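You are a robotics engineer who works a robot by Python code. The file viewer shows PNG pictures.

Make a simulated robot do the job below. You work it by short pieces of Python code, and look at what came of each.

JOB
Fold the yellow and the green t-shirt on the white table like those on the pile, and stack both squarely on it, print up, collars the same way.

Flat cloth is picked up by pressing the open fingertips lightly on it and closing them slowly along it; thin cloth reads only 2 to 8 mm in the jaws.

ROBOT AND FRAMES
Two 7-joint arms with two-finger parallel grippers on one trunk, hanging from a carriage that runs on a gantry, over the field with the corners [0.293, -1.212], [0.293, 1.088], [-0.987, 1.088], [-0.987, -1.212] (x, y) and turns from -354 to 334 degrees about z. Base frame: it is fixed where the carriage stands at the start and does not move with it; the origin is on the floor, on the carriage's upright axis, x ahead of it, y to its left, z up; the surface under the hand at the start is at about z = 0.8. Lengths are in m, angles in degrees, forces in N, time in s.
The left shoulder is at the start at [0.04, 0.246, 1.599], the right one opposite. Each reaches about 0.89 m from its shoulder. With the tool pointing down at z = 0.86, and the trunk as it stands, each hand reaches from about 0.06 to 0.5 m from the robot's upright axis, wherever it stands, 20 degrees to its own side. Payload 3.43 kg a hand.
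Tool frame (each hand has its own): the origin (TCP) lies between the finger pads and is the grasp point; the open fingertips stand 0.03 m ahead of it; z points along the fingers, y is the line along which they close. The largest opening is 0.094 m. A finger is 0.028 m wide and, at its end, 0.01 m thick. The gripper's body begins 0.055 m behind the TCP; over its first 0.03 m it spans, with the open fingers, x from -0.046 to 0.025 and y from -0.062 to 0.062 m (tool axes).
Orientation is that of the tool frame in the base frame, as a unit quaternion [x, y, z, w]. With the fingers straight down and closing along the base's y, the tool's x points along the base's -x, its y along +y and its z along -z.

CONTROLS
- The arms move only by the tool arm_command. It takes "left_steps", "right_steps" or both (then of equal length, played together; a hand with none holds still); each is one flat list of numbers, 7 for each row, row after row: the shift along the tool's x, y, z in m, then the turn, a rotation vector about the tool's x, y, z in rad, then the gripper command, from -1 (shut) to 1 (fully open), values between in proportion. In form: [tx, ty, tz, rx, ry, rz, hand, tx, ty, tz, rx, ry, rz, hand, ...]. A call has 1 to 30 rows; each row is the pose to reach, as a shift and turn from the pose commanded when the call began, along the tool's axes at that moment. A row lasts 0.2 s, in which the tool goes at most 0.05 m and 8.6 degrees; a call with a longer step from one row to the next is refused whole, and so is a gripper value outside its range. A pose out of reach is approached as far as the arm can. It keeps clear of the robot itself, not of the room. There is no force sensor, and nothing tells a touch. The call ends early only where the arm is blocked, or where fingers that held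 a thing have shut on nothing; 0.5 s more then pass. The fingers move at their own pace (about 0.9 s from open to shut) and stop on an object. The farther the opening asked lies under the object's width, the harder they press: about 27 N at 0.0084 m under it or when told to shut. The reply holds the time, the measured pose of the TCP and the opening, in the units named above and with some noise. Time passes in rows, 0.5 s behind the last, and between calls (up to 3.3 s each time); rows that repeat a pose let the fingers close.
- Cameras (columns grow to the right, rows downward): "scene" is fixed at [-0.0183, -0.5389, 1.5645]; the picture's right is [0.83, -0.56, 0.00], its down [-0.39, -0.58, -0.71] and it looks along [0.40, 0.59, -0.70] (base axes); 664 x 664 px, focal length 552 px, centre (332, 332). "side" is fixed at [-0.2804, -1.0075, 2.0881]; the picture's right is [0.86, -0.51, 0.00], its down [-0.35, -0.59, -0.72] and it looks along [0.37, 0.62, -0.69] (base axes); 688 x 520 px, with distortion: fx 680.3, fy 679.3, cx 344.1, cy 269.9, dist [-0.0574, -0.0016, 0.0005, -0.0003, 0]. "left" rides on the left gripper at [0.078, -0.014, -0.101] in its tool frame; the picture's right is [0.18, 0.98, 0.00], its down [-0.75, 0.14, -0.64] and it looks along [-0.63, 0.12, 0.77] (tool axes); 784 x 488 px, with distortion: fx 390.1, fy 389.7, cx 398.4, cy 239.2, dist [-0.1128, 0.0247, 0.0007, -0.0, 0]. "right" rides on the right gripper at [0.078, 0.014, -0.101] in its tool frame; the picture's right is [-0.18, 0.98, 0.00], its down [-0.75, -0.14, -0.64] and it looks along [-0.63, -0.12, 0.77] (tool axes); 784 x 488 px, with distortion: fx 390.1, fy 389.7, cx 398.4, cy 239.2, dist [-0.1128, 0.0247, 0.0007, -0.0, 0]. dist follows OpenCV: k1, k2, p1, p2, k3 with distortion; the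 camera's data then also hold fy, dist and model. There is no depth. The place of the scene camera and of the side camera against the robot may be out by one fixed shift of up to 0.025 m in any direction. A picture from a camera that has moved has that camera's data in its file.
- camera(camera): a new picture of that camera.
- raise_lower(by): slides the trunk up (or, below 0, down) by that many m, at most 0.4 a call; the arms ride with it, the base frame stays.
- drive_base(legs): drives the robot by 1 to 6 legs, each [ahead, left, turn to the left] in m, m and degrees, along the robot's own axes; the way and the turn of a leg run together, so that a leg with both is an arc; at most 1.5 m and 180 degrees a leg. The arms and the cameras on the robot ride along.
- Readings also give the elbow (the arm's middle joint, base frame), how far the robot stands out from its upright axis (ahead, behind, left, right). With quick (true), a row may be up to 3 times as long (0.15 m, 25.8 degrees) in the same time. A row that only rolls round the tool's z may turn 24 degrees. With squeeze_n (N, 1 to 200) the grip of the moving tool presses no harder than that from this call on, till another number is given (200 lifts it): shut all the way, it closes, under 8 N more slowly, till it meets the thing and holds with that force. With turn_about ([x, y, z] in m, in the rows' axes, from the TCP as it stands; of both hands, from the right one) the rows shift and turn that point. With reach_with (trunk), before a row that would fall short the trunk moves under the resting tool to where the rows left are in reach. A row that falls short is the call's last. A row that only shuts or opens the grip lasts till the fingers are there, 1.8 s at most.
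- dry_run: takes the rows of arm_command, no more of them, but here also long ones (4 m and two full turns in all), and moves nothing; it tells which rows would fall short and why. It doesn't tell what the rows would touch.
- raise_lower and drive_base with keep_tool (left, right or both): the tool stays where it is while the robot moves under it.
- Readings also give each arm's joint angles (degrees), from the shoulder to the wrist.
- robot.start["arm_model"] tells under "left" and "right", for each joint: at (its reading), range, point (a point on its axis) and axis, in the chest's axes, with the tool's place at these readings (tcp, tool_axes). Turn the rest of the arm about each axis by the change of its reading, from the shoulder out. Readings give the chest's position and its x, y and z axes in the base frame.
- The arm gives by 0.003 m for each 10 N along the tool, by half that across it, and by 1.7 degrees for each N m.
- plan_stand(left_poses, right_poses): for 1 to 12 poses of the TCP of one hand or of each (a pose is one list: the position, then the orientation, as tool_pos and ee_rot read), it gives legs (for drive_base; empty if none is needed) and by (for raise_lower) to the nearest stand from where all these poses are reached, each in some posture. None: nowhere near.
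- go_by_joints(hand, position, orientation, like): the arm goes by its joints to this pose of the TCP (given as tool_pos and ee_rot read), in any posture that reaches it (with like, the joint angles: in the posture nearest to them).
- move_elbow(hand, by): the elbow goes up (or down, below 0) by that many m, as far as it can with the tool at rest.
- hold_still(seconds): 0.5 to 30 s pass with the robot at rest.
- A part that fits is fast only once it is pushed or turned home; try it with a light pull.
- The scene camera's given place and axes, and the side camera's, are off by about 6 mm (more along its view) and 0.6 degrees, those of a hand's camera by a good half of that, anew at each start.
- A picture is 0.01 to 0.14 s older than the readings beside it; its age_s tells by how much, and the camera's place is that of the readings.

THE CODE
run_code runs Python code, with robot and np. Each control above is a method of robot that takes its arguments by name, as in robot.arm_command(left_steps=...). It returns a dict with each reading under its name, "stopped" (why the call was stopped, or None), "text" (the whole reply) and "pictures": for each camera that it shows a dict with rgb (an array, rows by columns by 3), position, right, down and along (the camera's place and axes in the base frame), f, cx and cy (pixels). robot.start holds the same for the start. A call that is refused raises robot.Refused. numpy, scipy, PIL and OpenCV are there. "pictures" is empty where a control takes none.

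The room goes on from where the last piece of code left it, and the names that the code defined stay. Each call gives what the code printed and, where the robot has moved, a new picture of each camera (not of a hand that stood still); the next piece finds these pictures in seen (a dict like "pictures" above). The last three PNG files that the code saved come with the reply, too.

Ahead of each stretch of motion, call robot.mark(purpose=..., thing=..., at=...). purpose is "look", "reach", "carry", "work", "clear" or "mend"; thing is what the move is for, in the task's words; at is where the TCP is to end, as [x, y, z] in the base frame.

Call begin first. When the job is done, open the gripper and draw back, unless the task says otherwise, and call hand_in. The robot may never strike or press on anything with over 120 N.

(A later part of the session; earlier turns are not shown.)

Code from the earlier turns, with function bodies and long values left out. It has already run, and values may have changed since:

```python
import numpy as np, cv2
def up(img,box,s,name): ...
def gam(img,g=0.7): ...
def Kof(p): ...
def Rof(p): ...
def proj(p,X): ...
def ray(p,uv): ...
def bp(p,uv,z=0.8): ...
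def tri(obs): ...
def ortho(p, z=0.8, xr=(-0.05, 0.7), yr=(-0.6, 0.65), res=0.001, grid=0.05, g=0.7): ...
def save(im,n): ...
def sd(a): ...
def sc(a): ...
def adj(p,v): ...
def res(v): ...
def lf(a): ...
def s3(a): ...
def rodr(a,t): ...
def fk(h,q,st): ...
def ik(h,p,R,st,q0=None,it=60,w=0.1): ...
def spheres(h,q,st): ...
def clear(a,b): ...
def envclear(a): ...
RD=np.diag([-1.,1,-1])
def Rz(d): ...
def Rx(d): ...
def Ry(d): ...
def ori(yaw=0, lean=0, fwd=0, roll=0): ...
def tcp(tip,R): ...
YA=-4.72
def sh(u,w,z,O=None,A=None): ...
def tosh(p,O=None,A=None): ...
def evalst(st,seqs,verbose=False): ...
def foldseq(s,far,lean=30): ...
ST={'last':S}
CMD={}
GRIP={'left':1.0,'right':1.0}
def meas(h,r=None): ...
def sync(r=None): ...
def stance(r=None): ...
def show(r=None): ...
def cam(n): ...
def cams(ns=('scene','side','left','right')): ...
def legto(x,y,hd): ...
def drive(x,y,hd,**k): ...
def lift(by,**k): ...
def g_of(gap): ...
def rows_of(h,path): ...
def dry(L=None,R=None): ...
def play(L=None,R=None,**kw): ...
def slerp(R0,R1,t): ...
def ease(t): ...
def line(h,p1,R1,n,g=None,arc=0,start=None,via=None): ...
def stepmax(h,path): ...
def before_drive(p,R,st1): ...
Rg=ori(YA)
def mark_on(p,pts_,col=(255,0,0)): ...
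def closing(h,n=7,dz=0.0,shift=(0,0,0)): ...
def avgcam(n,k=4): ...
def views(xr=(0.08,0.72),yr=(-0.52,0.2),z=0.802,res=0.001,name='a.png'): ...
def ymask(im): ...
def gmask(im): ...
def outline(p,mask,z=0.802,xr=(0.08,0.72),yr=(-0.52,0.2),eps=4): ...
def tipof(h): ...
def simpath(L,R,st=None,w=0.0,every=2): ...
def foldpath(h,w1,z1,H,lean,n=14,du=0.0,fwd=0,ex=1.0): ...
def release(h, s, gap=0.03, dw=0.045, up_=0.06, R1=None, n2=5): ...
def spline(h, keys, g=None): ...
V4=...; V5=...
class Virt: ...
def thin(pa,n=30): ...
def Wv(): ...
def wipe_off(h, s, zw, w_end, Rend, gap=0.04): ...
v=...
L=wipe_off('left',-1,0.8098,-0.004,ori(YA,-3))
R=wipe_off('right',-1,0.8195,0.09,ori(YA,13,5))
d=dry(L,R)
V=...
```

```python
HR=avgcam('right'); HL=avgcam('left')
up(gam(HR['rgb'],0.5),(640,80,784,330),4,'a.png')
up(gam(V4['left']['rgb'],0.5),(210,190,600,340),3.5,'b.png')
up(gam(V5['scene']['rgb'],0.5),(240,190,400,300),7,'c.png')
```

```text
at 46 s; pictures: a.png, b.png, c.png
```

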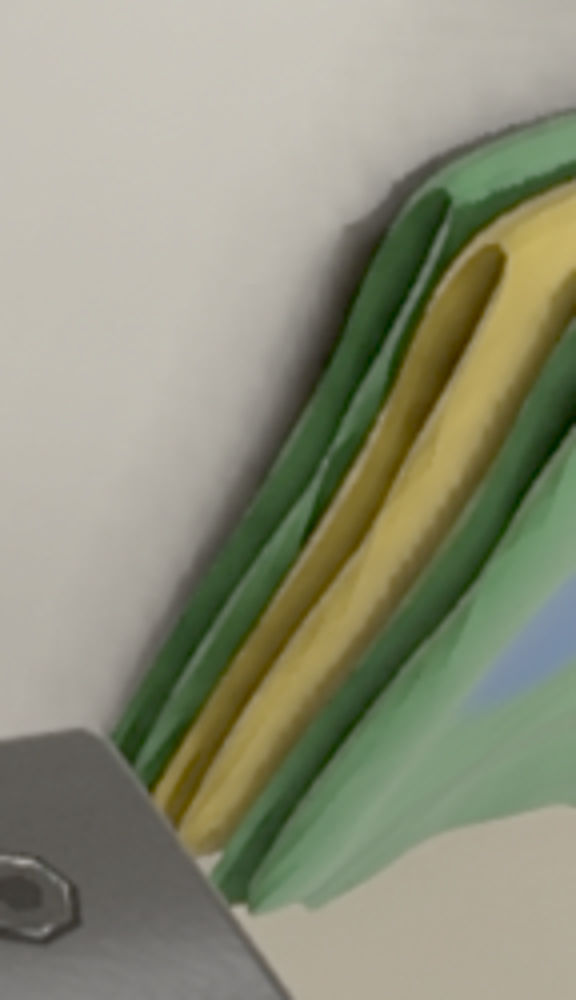

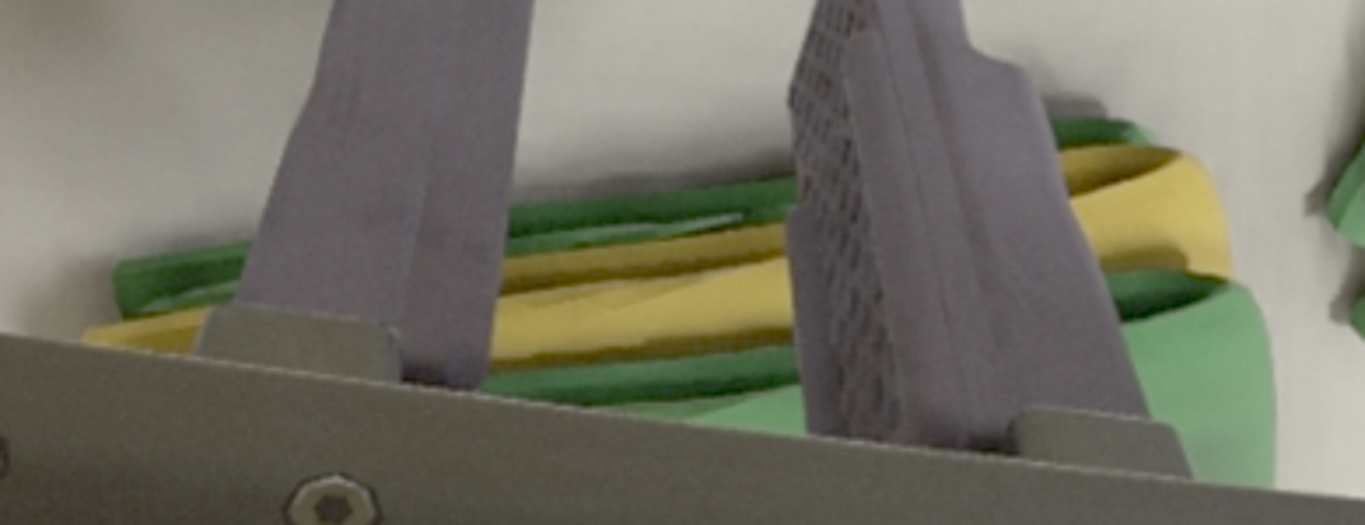

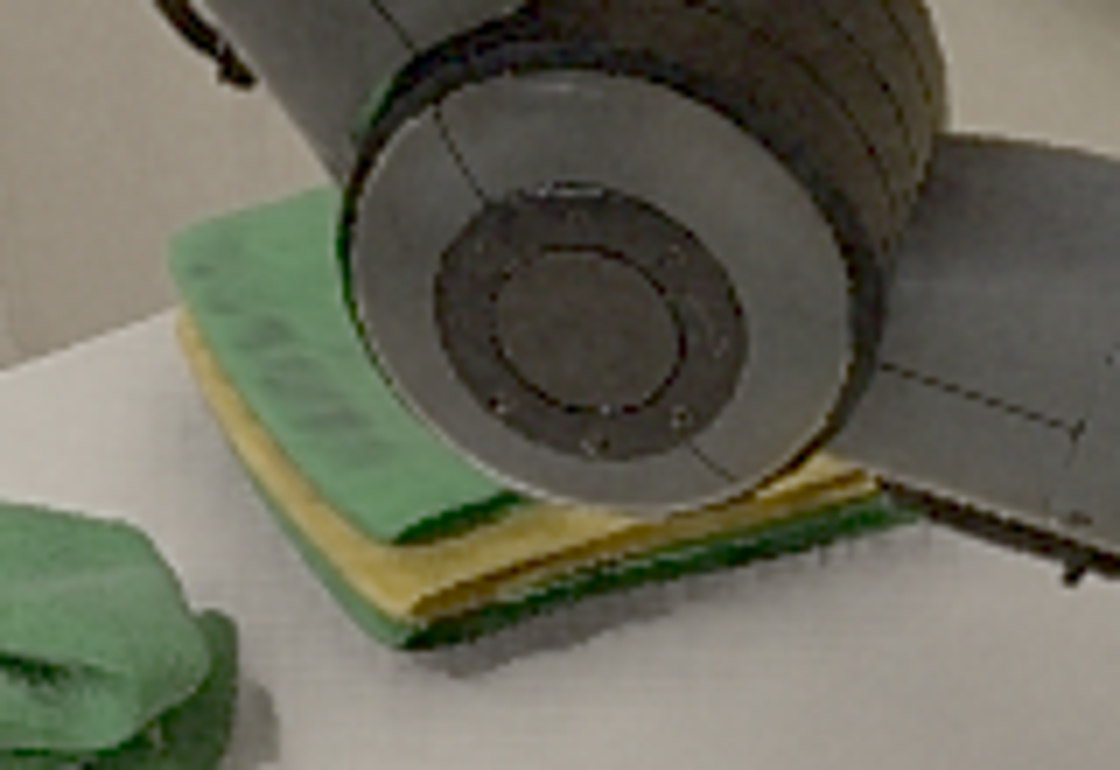

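```python
YO=np.array([0.177,-0.084]); YA=-9.6
def side_ori(h,out=12,fwd=0,A=None):
    # jaws close along the strip; camera outward; out = lean away from the other hand
    s=1 if h=='left' else -1
    return Rz(YA if A is None else A)@Ry(-fwd)@Rx(-s*out)@Rz(-90*s)@RD
def tr_path(pa,st1,dz=0):
    return [before_drive(np.array(p)-[0,0,dz],R,st1)+(g,) for p,R,g in pa]
stC=(0.03,-0.06,-9.6)
for out in [8,12,16]:
    PP={}
    for h,s in (('left',1),('right',-1)):
        keys=[(0.037,0.86,0),(0.037,0.803,0),(-0.005,0.81,0),(0.09,0.92,12),(0.19,0.99,15),(0.28,0.92,5),(0.36,0.825,-8),(0.42,0.82,12)]
        PP[h]=[(tcp(sh(u,s*0.064,z),side_ori(h,out,f)),side_ori(h,out,f),-0.2) for u,z,f in keys]
    L=tr_path(PP['left'],stC); R=tr_path(PP['right'],stC)
    L=line('left',L[0][0],L[0][1],14,-0.2)+L[1:]; R=line('right',R[0][0],R[0][1],14,-0.2)+R[1:]
    print(out,stepmax('left',L[:14]),stepmax('right',R[:14]),dry(L,R))
simpath(L,R,every=1)
```

```text
8 (np.float64(0.034), np.float64(10.7)) (np.float64(0.023), np.float64(5.8)) every row is in reach
12 (np.float64(0.033), np.float64(10.7)) (np.float64(0.023), np.float64(5.8)) every row is in reach
16 (np.float64(0.033), np.float64(10.7)) (np.float64(0.023), np.float64(5.8)) every row is in reach
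1  l q[13, -1, 8, 79, -38, -90, 53] e0.000 elb[0.27, 0.06, 1.11] env0.071 r q[8, -6, -58, 84, -60, -76, 89] e0.000 elb[0.01, -0.29, 1.11] env0.227 clr 0.031
2  l q[10, -2, 9, 83, -42, -90, 50] e0.000 elb[0.25, 0.06, 1.11] env0.078 r q[7, -4, -56, 87, -60, -76, 84] e0.000 elb[-0.0, -0.29, 1.1] env0.231 clr 0.041
3  l q[6, -4, 9, 87, -46, -90, 45] e0.000 elb[0.23, 0.06, 1.1] env0.082 r q[5, -2, -55, 90, -61, -77, 80] e0.000 elb[-0.02, -0.3, 1.1] env0.236 clr 0.047
4  l q[2, -5, 10, 91, -50, -89, 40] e0.000 elb[0.21, 0.07, 1.1] env0.087 r q[3, 0, -53, 93, -62, -77, 74] e0.000 elb[-0.03, -0.31, 1.1] env0.242 clr 0.054
5  l q[-2, -7, 10, 96, -53, -89, 33] e0.000 elb[0.18, 0.07, 1.1] env0.087 r q[1, 3, -52, 96, -63, -76, 69] e0.000 elb[-0.05, -0.31, 1.1] env0.249 clr 0.067
6  l q[-7, -8, 9, 100, -56, -88, 25] e0.000 elb[0.15, 0.08, 1.1] env0.087 r q[0, 6, -50, 100, -65, -75, 64] e0.000 elb[-0.07, -0.33, 1.09] env0.258 clr 0.084
7  l q[-12, -9, 8, 104, -58, -86, 16] e0.000 elb[0.13, 0.09, 1.1] env0.087 r q[-1, 10, -49, 103, -66, -74, 58] e0.000 elb[-0.08, -0.34, 1.1] env0.267 clr 0.065
8  l q[-16, -9, 7, 107, -59, -85, 8] e0.000 elb[0.1, 0.1, 1.1] env0.087 r q[-2, 14, -49, 106, -67, -71, 54] e0.000 elb[-0.1, -0.36, 1.1] env0.275 clr 0.055
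9  l q[-21, -9, 4, 110, -60, -83, 1] e0.000 elb[0.08, 0.12, 1.11] env0.087 r q[-1, 18, -50, 108, -67, -68, 50] e0.000 elb[-0.11, -0.38, 1.1] env0.280 clr 0.053
10  l q[-24, -6, 1, 112, -61, -81, -5] e0.000 elb[0.07, 0.14, 1.11] env0.087 r q[0, 23, -52, 111, -65, -65, 46] e0.000 elb[-0.12, -0.41, 1.11] env0.286 clr 0.060
11  l q[-27, -3, -3, 113, -62, -78, -8] e0.000 elb[0.07, 0.16, 1.12] env0.087 r q[2, 28, -54, 113, -63, -61, 42] e0.000 elb[-0.12, -0.43, 1.12] env0.292 clr 0.066
12  l q[-28, 1, -8, 115, -61, -76, -11] e0.000 elb[0.07, 0.19, 1.12] env0.087 r q[3, 32, -57, 114, -60, -59, 39] e0.000 elb[-0.13, -0.46, 1.13] env0.297 clr 0.074
13  l q[-29, 6, -12, 116, -60, -74, -12] e0.000 elb[0.08, 0.21, 1.12] env0.087 r q[5, 35, -59, 115, -58, -56, 35] e0.000 elb[-0.13, -0.47, 1.14] env0.303 clr 0.084
14  l q[-29, 10, -17, 116, -59, -72, -12] e0.000 elb[0.09, 0.23, 1.13] env0.087 r q[5, 38, -60, 116, -56, -55, 32] e0.000 elb[-0.14, -0.48, 1.15] env0.307 clr 0.092
15  l q[-23, 20, -29, 107, -40, -62, -17] e0.000 elb[0.15, 0.25, 1.12] env0.087 r q[4, 37, -65, 106, -40, -51, 18] e0.000 elb[-0.14, -0.48, 1.15] env0.346 clr 0.092
16  l q[-26, 26, -36, 111, -31, -60, -17] e0.000 elb[0.16, 0.29, 1.14] env0.087 r q[1, 39, -68, 111, -32, -53, 14] e0.000 elb[-0.16, -0.48, 1.15] env0.346 clr 0.092
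17  l q[-24, 19, -25, 126, -50, -72, -10] e0.000 elb[0.15, 0.25, 1.13] env0.087 r q[6, 39, -56, 126, -54, -63, 29] e0.000 elb[-0.14, -0.49, 1.16] env0.271 clr 0.092
18  l q[-20, -21, 4, 126, -63, -94, -45] e0.052 elb[0.05, 0.05, 1.13] env0.087 r q[29, 34, -56, 124, -82, -52, 59] e0.012 elb[-0.03, -0.53, 1.18] env0.136 clr 0.108
19  l q[-1, -19, 5, 98, -42, -93, -55] e0.000 elb[0.15, 0.01, 1.11] env0.087 r q[39, 29, -61, 94, -72, -36, 40] e0.000 elb[0.02, -0.53, 1.2] env0.132 clr 0.092
20  l q[25, -10, 5, 51, -32, -82, -58] e0.000 elb[0.3, -0.02, 1.14] env0.057 r q[52, 5, -68, 31, -66, -14, 13] e0.000 elb[0.16, -0.45, 1.23] env0.153 clr 0.092
21  l q[23, -4, -9, 54, -28, -60, -56] e0.000 elb[0.3, 0.01, 1.14] env0.055 r q[47, 14, -71, 48, -46, -21, 10] e0.000 elb[0.11, -0.48, 1.21] env0.186 clr 0.092
at 46 s; pictures: scene, side
```

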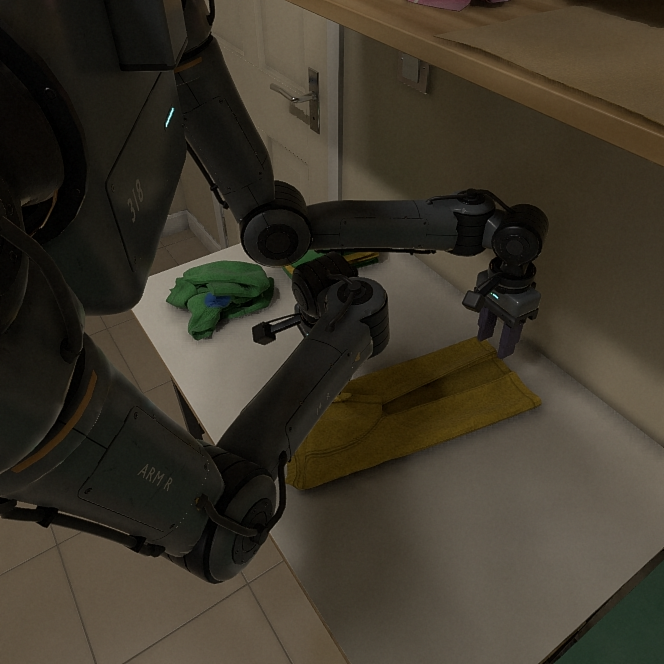

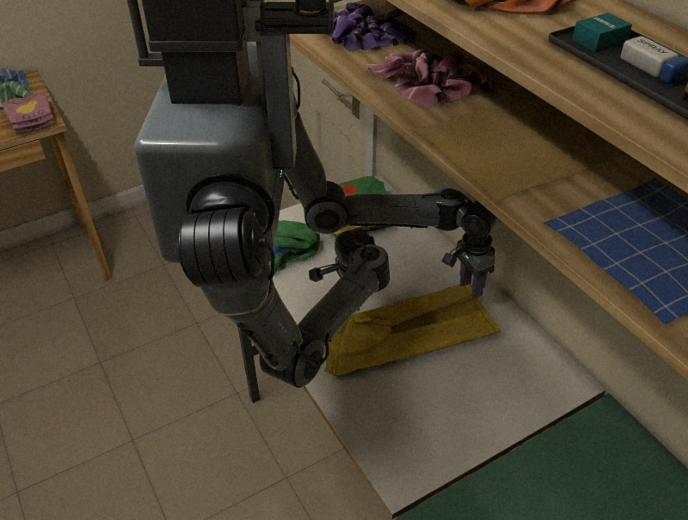

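```python
for out in [0,4]:
    PP={}
    for h,s in (('left',1),('right',-1)):
        keys=[(0.037,0.86,0),(0.037,0.803,0),(-0.005,0.81,0),(0.09,0.92,12),(0.19,0.99,15),(0.28,0.92,5),(0.36,0.825,-8),(0.42,0.82,12)]
        PP[h]=[(tcp(sh(u,s*0.064,z),side_ori(h,out,f)),side_ori(h,out,f),-0.2) for u,z,f in keys]
    L=tr_path(PP['left'],stC); R=tr_path(PP['right'],stC)
    L=line('left',L[0][0],L[0][1],18,-0.2)+L[1:]; R=line('right',R[0][0],R[0][1],18,-0.2)+R[1:]
    print(out,stepmax('left',L[:18]),stepmax('right',R[:18]),dry(L,R))
```

```text
0 (np.float64(0.026), np.float64(8.3)) (np.float64(0.018), np.float64(4.6)) every row is in reach
4 (np.float64(0.026), np.float64(8.3)) (np.float64(0.018), np.float64(4.6)) every row is in reach
at 46 s; pictures: scene, side
```

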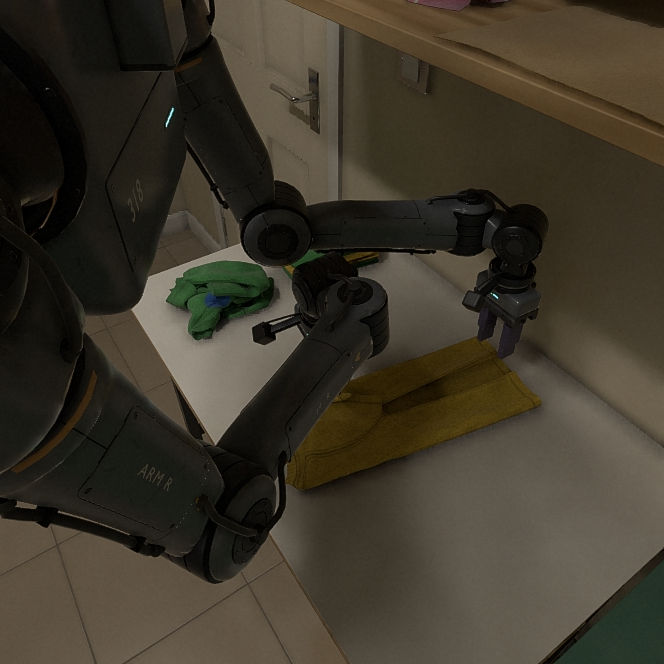

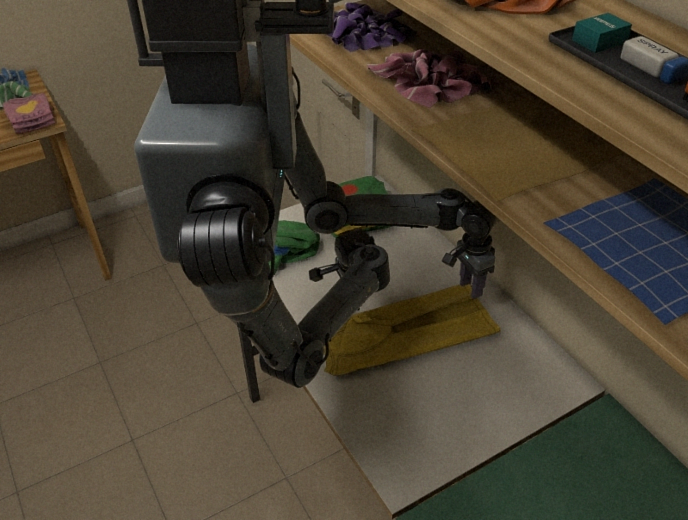

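```python
OUT=2
tg={h:before_drive(tcp(sh(0.04,s*0.066,0.87),side_ori(h,OUT)),side_ori(h,OUT),stC) for h,s in (('left',1),('right',-1))}
L=line('left',*tg['left'],18,g_of(0.04)); R=line('right',*tg['right'],18,g_of(0.04))
d=dry(L,R); print(stepmax('left',L),d)
if d.startswith('every'):
    robot.mark(purpose='reach',thing="yellow t-shirt's shoulders",at=list(sh(0.04,0.066,0.833)))
    if play(L,R):
        drive(*stC); show()
        V=views(); HL=avgcam('left');HR=avgcam('right')
        save(np.hstack([ortho(HL,0.805,(0.12,0.42),(-0.24,0.06),0.0005,g=0.6),ortho(HR,0.805,(0.12,0.42),(-0.24,0.06),0.0005,g=0.6)]),'b.png')
        for n in V: print(n,tosh(outline(V[n],ymask)).round(3).tolist())
```

```text
(np.float64(0.026), np.float64(8.3)) every row is in reach
  >> ["left joints allow a turn about the tool's z of: [180.0, -270.0]", "right joints allow a turn about the tool's z of: [270.0, -180.0]"]
t 51.9 stopped None stance [  0.03   -0.06  -10.276   1.435]
  left tcp [ 0.2281 -0.0264  0.9002] err mm [0. 0. 0.] z [-0.01 -0.03 -1.  ] gap 0.0399 q [-22.2, 6.8, -24.2, 114.1, -69.4, -91.4, 4.4] elb [0.018, 0.22, 1.111]
  right tcp [ 0.204  -0.1586  0.9006] err mm [0. 0. 0.] z [ 0.    0.04 -1.  ] gap 0.0399 q [-21.9, 6.6, -24.7, 113.9, -69.6, -91.6, 4.8] elb [-0.078, -0.318, 1.11]
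scene [[0.453, 0.088], [0.228, 0.09], [0.22, 0.053], [0.163, -0.027], [0.132, -0.042], [0.094, -0.041], [0.082, -0.054], [0.059, -0.053], [0.018, -0.071], [0.182, -0.088], [0.446, -0.091], [0.453, -0.081], [0.446, -0.001]]
side [[0.451, 0.086], [0.199, 0.089], [0.191, 0.085], [0.194, 0.078], [0.17, 0.031], [0.157, 0.018], [0.114, 0.011], [0.116, 0.008], [0.084, -0.031], [0.082, -0.006], [0.074, -0.002], [0.04, -0.014], [0.035, -0.03], [0.015, -0.022], [0.001, -0.054], [0.014, -0.071], [0.131, -0.086], [0.247, -0.092], [0.444, -0.09], [0.449, -0.073], [0.445, -0.004]]
at 52 s; pictures: scene, right, left, side, a.png, b.png
```

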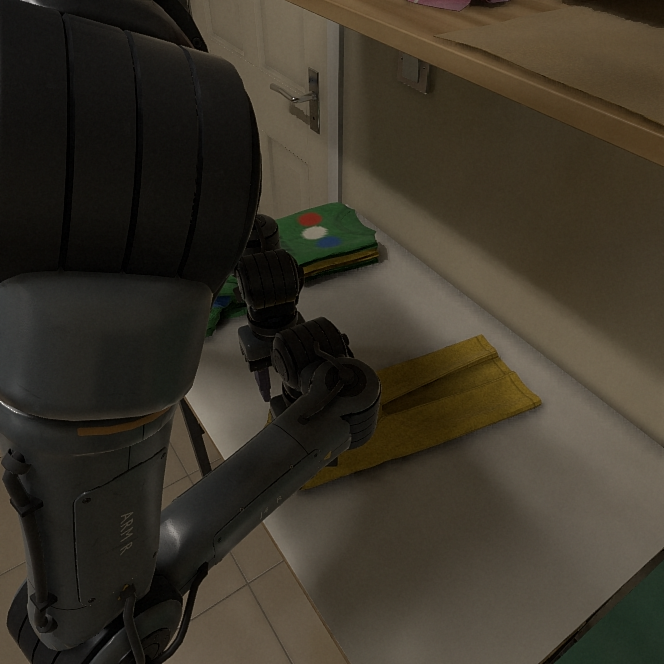

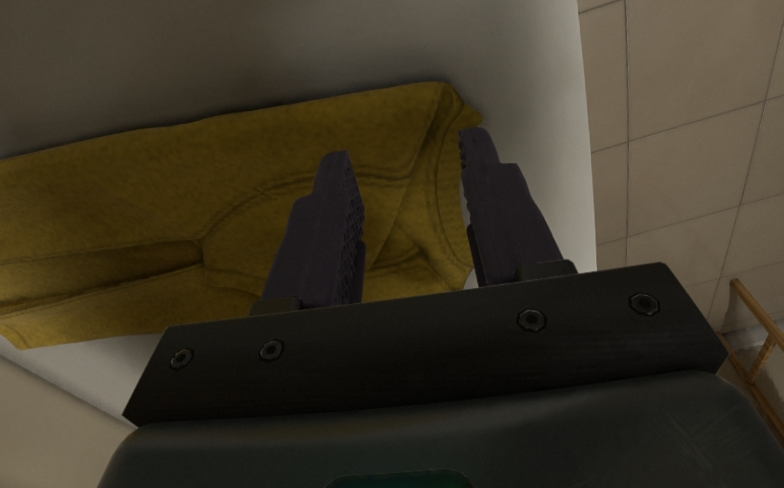

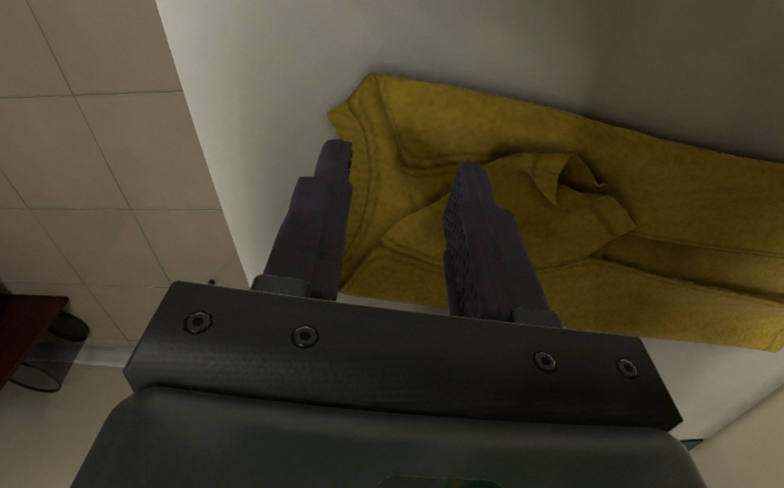

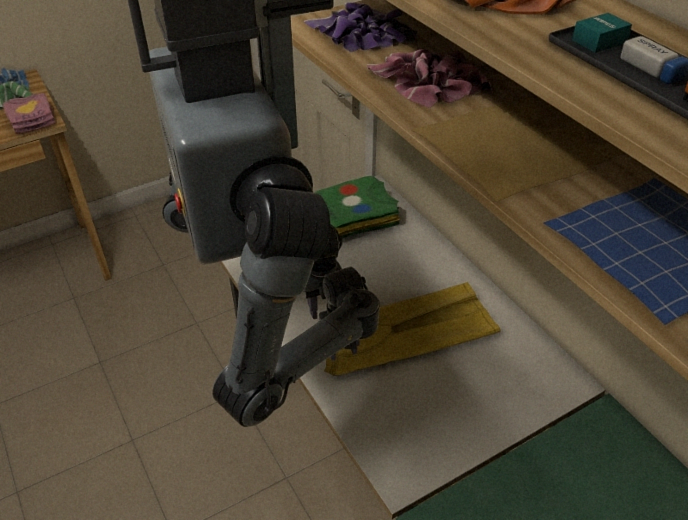

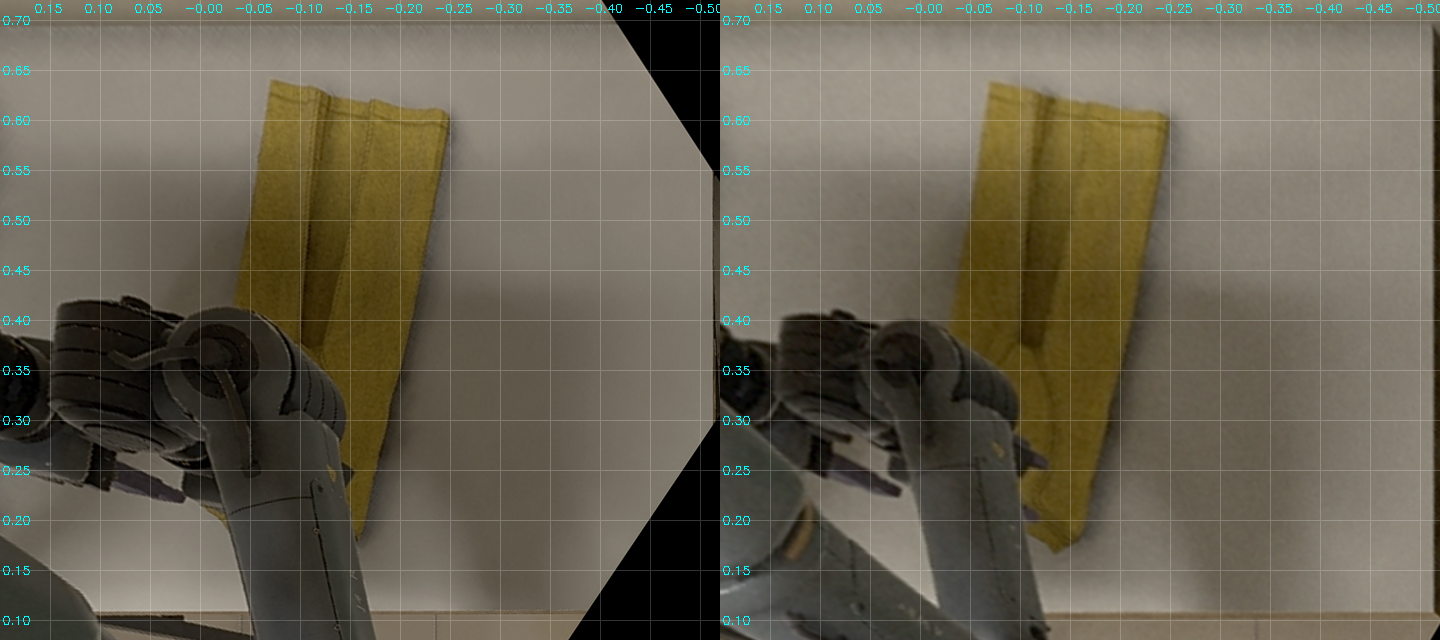

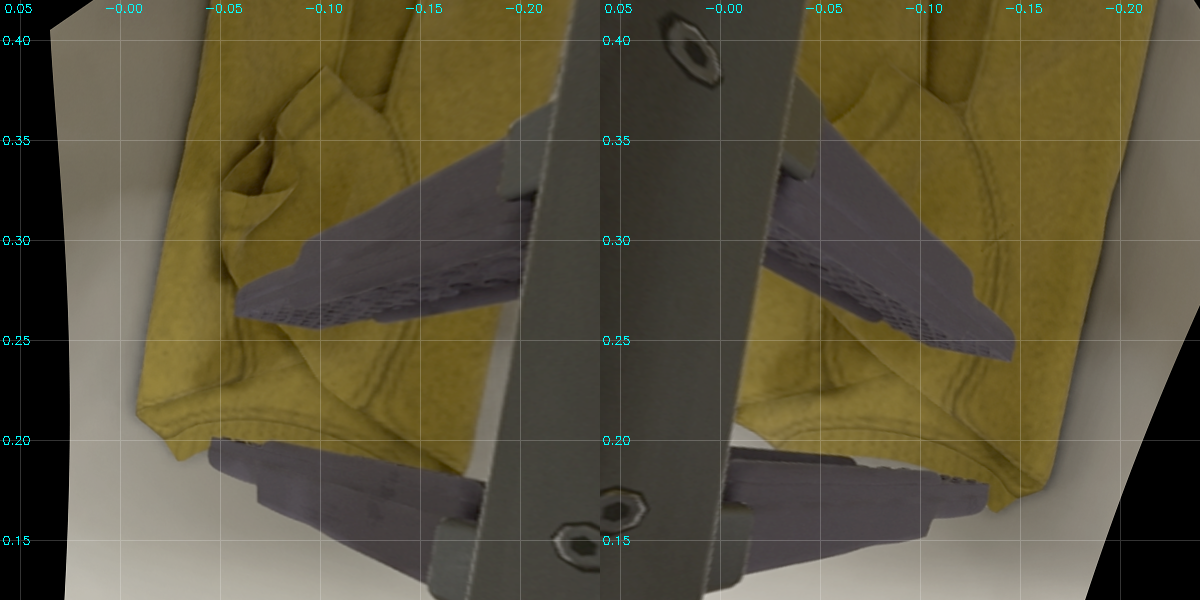

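```python
VP=V
def U(): return Rz(YA)[:,0]
with Virt() as v:
    v.add(line('left',tcp(sh(0.042,0.065,0.802),side_ori('left',OUT)),side_ori('left',OUT),6),line('right',tcp(sh(0.037,-0.064,0.802),side_ori('right',OUT)),side_ori('right',OUT),6))
    v.add([CMD['left']+(GRIP['left'],)],None)
    v.add(closing('left'),closing('right'))
play(v.P['left'],v.P['right']); show()
if min(ST['last']['left_finger_gap'],ST['last']['right_finger_gap'])>0.003:
    robot.mark(purpose='work',thing="fold the yellow t-shirt in half",at=list(sh(0.35,0.065,0.85)))
    L=line('left',CMD['left'][0]-U()*0.025+[0,0,0.012],CMD['left'][1],4); R=line('right',CMD['right'][0]-U()*0.025+[0,0,0.012],CMD['right'][1],4)
    play(L,R); show()
V=views()
for n in V: print(n,tosh(outline(V[n],ymask)).round(3).tolist())
```

```text
>> ["left joints allow a turn about the tool's z of: [270.0, -250.0]", "right joints allow a turn about the tool's z of: [260.0, -270.0]"]
t 63.0 stopped None stance [  0.03   -0.06  -10.254   1.435]
  left tcp [ 0.2318 -0.0264  0.8346] err mm [ 2.4 -0.5  2.6] z [-0.   -0.04 -1.  ] gap 0.007 q [-4.9, 24.0, -50.0, 103.3, -51.0, -73.9, 14.3] elb [0.126, 0.29, 1.115]
  right tcp [ 0.2042 -0.1537  0.8343] err mm [1.6 0.6 2.3] z [ 0.01  0.03 -1.  ] gap 0.0049 q [-3.1, 23.9, -53.2, 102.9, -50.6, -74.1, 15.1] elb [0.006, -0.422, 1.114]
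  >> ["left joints allow a turn about the tool's z of: [270.0, -270.0]", "right joints allow a turn about the tool's z of: [270.0, -270.0]"]
t 64.4 stopped None stance [  0.03   -0.06  -10.254   1.434]
  left tcp [ 0.2051 -0.0217  0.8445] err mm [0.3 0.  0.5] z [-0.01 -0.04 -1.  ] gap 0.0028 q [-7.3, 25.8, -51.7, 107.3, -49.9, -75.6, 15.6] elb [0.115, 0.302, 1.119]
  right tcp [ 0.178  -0.1501  0.8445] err mm [0.  0.  0.5] z [ 0.01  0.03 -1.  ] gap 0.0046 q [-5.6, 25.5, -54.4, 106.9, -50.0, -76.1, 16.4] elb [-0.009, -0.428, 1.118]
scene [[0.413, 0.085], [0.176, 0.09], [0.179, 0.058], [0.149, -0.028], [0.129, -0.051], [0.108, -0.062], [0.095, -0.08], [0.192, -0.09], [0.403, -0.095], [0.409, -0.081], [0.405, -0.006]]
side [[0.411, 0.084], [0.173, 0.091], [0.165, 0.086], [0.168, 0.08], [0.147, 0.009], [0.101, -0.027], [0.061, -0.08], [0.149, -0.09], [0.401, -0.093]]
at 64 s; pictures: scene, right, left, side, a.png
```

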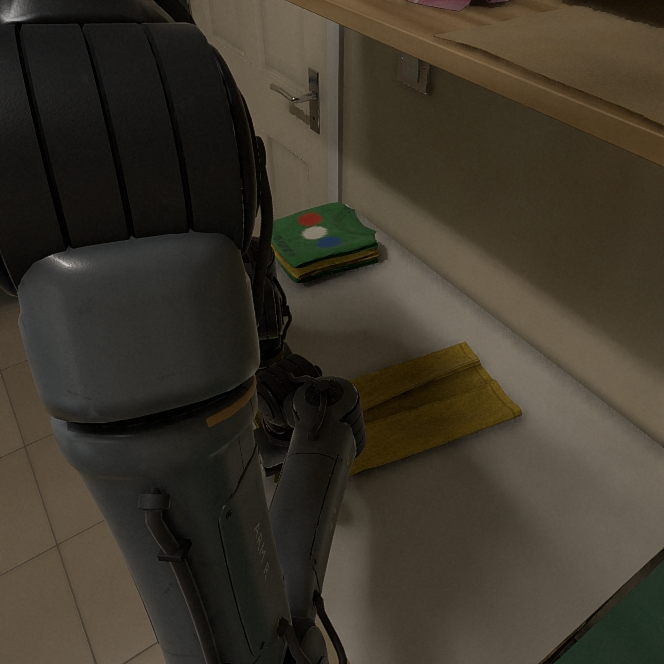

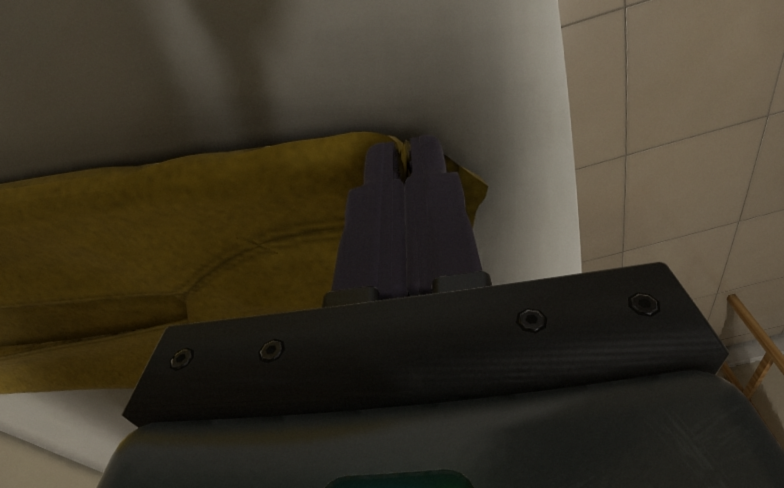

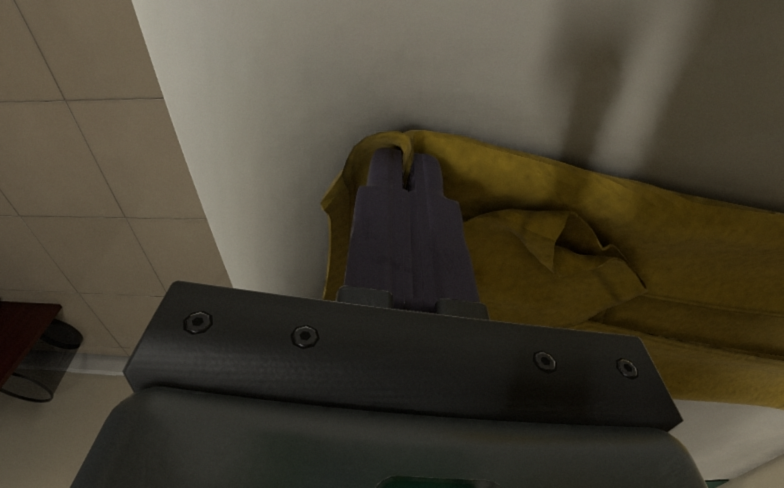

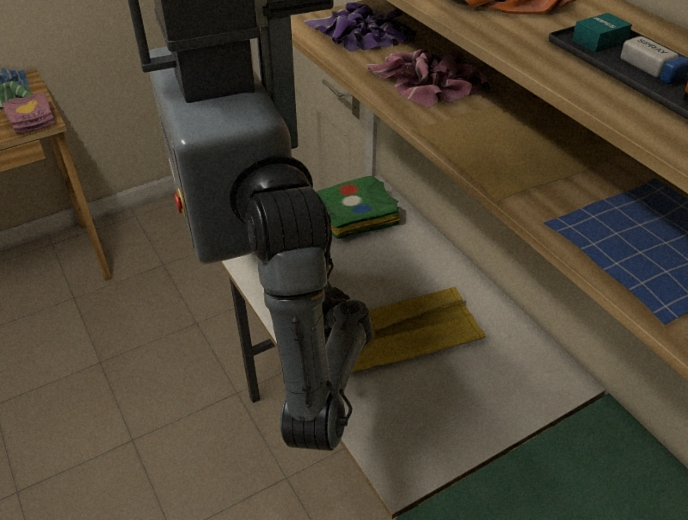

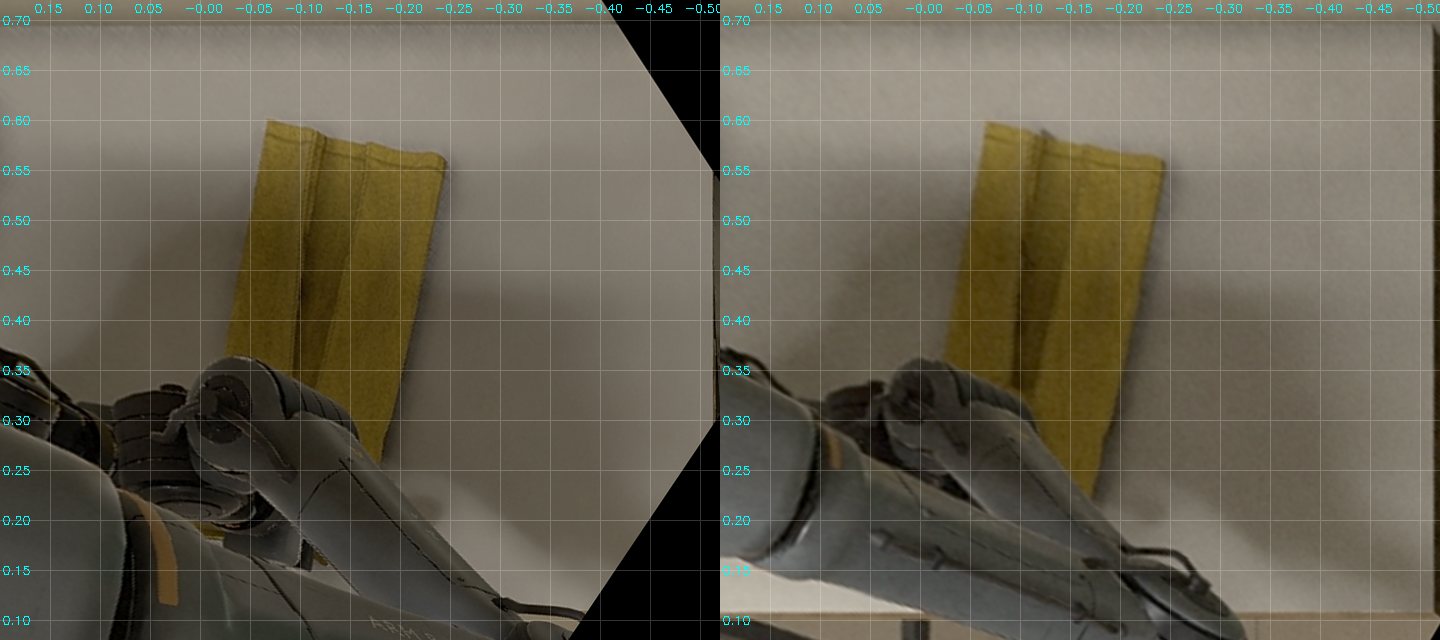

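```python
def crosspath(h,u1,w1,z1,H,f1,n=18,pn=1.35):
    t0=tipof(h); u0,w0=tosh(t0)[0]; o=[]; r=(u1-u0)/2; um=(u0+u1)/2
    # points along a p-norm arch, evenly spaced
    a=np.linspace(-1,1,401); zz=(1-np.abs(a)**pn)**(1/pn)
    Z=t0[2]+(z1-t0[2])*(a+1)/2+H*zz; Uu=um+r*a
    s=np.r_[0,np.cumsum(np.hypot(np.diff(Uu),np.diff(Z)))]; s/=s[-1]
    for i in range(1,n+1):
        t=ease(i/n); u=np.interp(t,s,Uu); z=np.interp(t,s,Z)
        f=12*np.sin(np.pi*min(1,t*1.15))+f1*t**3
        R=side_ori(h,OUT,f); o.append((tcp(sh(u,w0+(w1-w0)*t,z),R),R,-1.0))
    return o
L=crosspath('left',0.360,0.062,0.824,0.15,-12); R=crosspath('right',0.358,-0.068,0.824,0.15,-12)
d=dry(L,R); print(stepmax('left',L),d)
if d.startswith('every'):
    play(L,R); show(); V=views()
    for n in V: print(n,tosh(outline(V[n],ymask)).round(3).tolist())
```

```text
(np.float64(0.034), np.float64(3.8)) every row is in reach
  >> ["left joints allow a turn about the tool's z of: [150.0, -120.0]", "right joints allow a turn about the tool's z of: [110.0, -150.0]"]
t 68.5 stopped None stance [  0.03   -0.06  -10.254   1.435]
  left tcp [ 0.5483 -0.0827  0.8536] err mm [-0.3  0.2  0.3] z [-0.21 -0.   -0.98] gap 0.0028 q [32.8, -7.9, -10.5, 39.5, -32.9, -82.9, -43.7] elb [0.307, 0.087, 1.17]
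  right tcp [ 0.5249 -0.2127  0.8537] err mm [0.3 0.1 0.4] z [-0.2   0.07 -0.98] gap 0.0046 q [32.9, -8.9, -11.1, 39.0, -29.2, -83.2, -47.5] elb [0.239, -0.289, 1.172]
scene [[0.409, -0.086], [0.405, -0.059], [0.381, -0.069], [0.361, -0.066], [0.362, -0.039], [0.375, -0.026], [0.347, -0.032], [0.344, -0.042], [0.329, -0.05], [0.314, -0.047], [0.298, -0.034], [0.242, -0.044], [0.22, -0.027], [0.207, -0.028], [0.215, -0.09], [0.395, -0.095]]
side [[0.404, 0.041], [0.38, 0.038], [0.376, 0.044], [0.395, 0.046], [0.337, 0.056], [0.314, 0.042], [0.303, 0.043], [0.294, 0.052], [0.239, 0.024], [0.209, 0.025], [0.204, -0.025], [0.213, -0.09], [0.401, -0.093], [0.406, -0.081], [0.402, -0.051], [0.377, -0.067], [0.36, -0.063], [0.356, -0.051], [0.359, -0.034], [0.378, -0.006], [0.396, 0.007], [0.402, 0.021], [0.396, 0.033]]
at 69 s; pictures: scene, right, left, side, a.png
```

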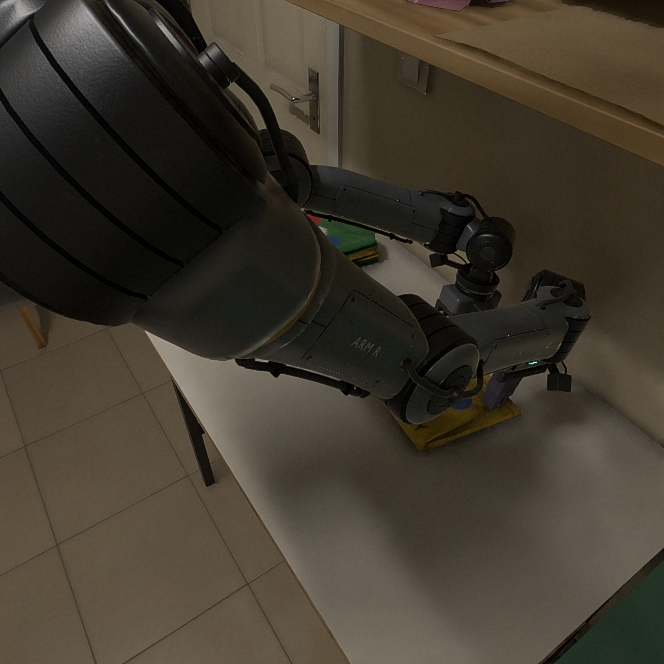

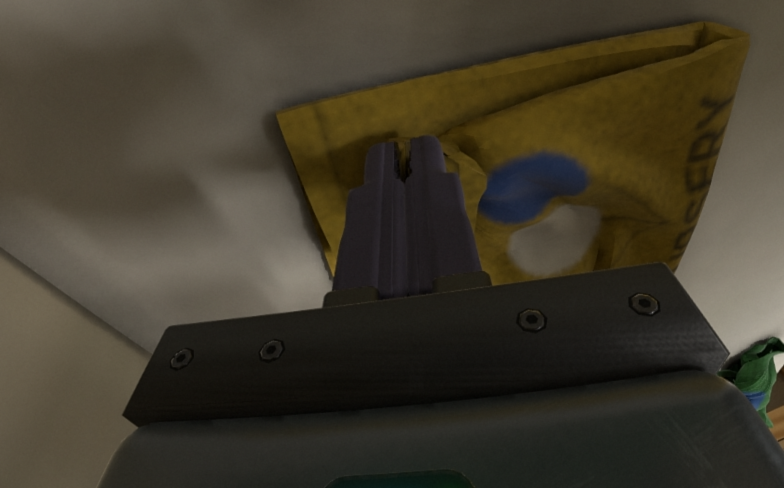

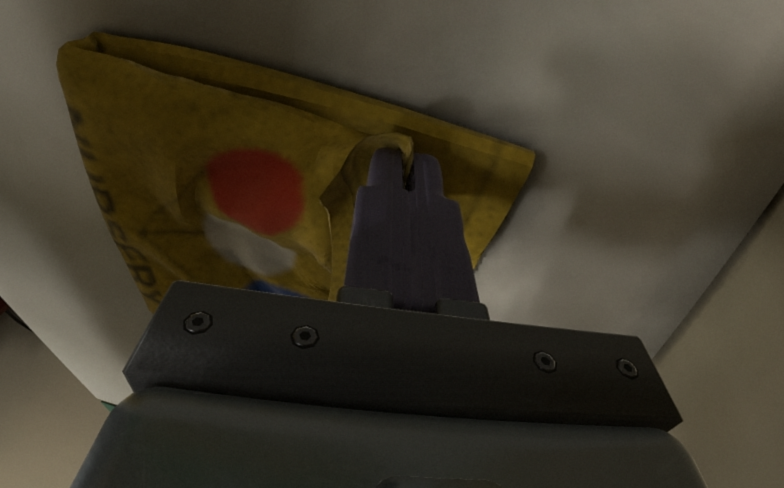

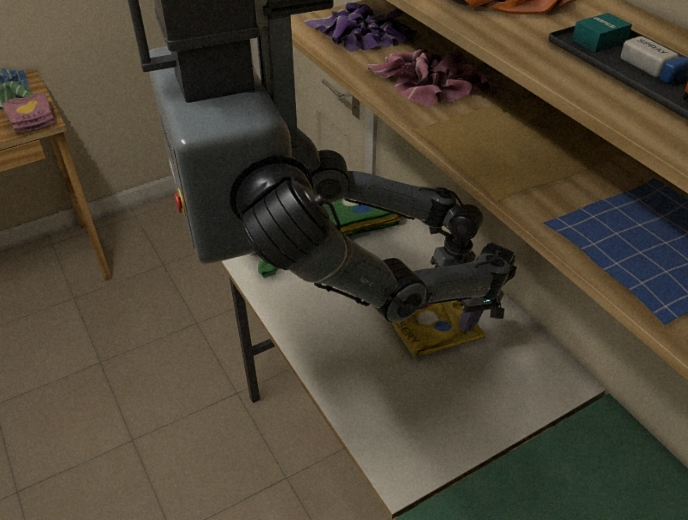

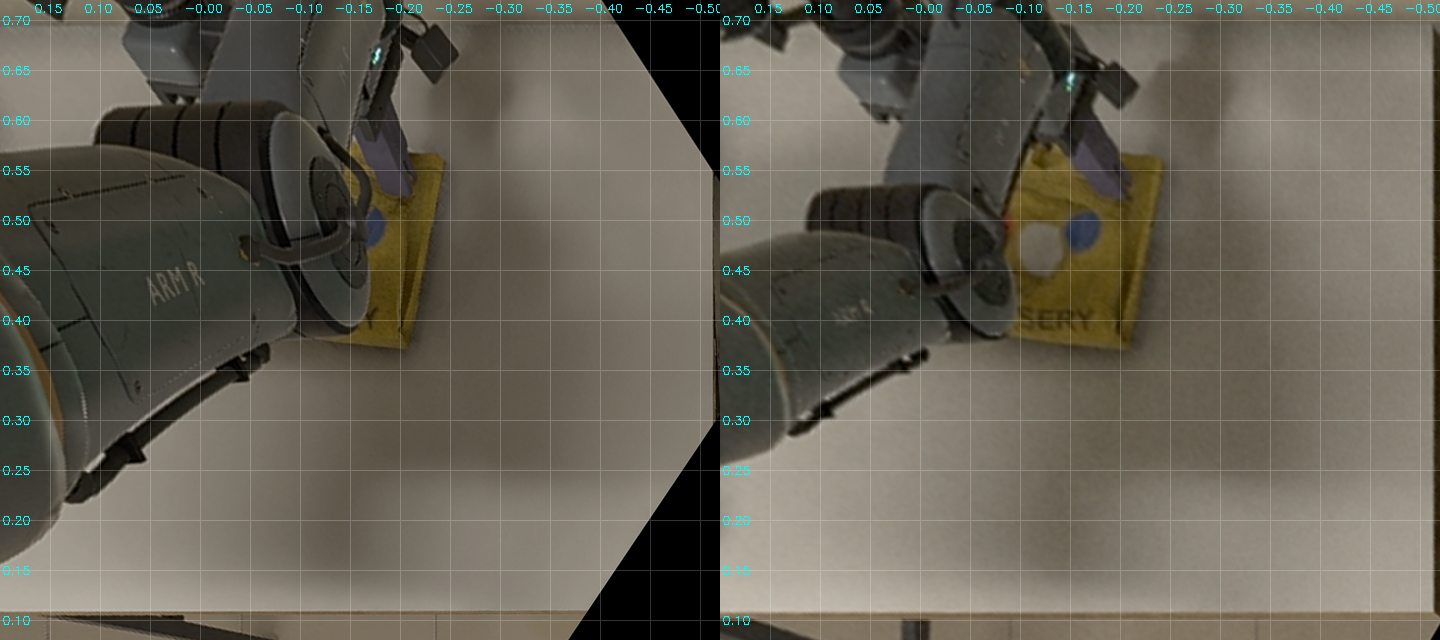

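```python
def cross_wipe(h,zc=0.825,u_end=0.43):
    t=tipof(h); u,w=tosh(t)[0]; R0=CMD[h][1]; R1=side_ori(h,OUT,8)
    return spline(h,[(1,sh(u,w,t[2]+0.003),R0,g_of(0.06)),(3,sh(u-0.004,w,t[2]+0.012),slerp(R0,R1,0.7),None),(2,sh(u-0.006,w,zc+0.001),R1,None),(4,sh(u+0.04,w,zc),R1,None),(2,sh(u+0.058,w,zc-0.001),R1,g_of(0.042)),(2,sh(u_end,w,zc-0.002),R1,g_of(0.03)),(4,sh(u_end+0.002,w,zc+0.05),R1,None)])
L=cross_wipe('left'); R=cross_wipe('right')
d=dry(L,R); print(stepmax('left',L),d)
if d.startswith('every'):
    robot.mark(purpose='work',thing="let go and smooth the yellow t-shirt's collar end",at=list(L[-1][0]))
    play(L,R); show(); V=views((0.3,0.7),(-0.35,0.05),0.815,0.0006); HL=avgcam('left');HR=avgcam('right')
    save(np.hstack([ortho(HL,0.815,(0.34,0.64),(-0.29,0.01),0.0005,g=0.6),ortho(HR,0.815,(0.34,0.64),(-0.29,0.01),0.0005,g=0.6)]),'b.png')
```

```text
(np.float64(0.021), np.float64(4.7)) every row is in reach
  >> ["left joints allow a turn about the tool's z of: [240.0, -120.0]", "right joints allow a turn about the tool's z of: [110.0, -240.0]"]
t 73.5 stopped None stance [  0.03   -0.06  -10.254   1.434]
  left tcp [ 0.6093 -0.0947  0.905 ] err mm [-0.1 -1.5  0.3] z [ 0.13 -0.06 -0.99] gap 0.0294 q [29.7, -2.3, -21.0, 57.1, -30.9, -75.3, -38.7] elb [0.298, 0.116, 1.155]
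  right tcp [ 0.5869 -0.2236  0.9042] err mm [-0.4 -0.2 -0.5] z [ 0.14  0.01 -0.99] gap 0.0294 q [30.3, -3.0, -21.8, 55.8, -29.5, -75.0, -40.6] elb [0.223, -0.315, 1.157]
at 73 s; pictures: scene, right, left, side, a.png, b.png
```

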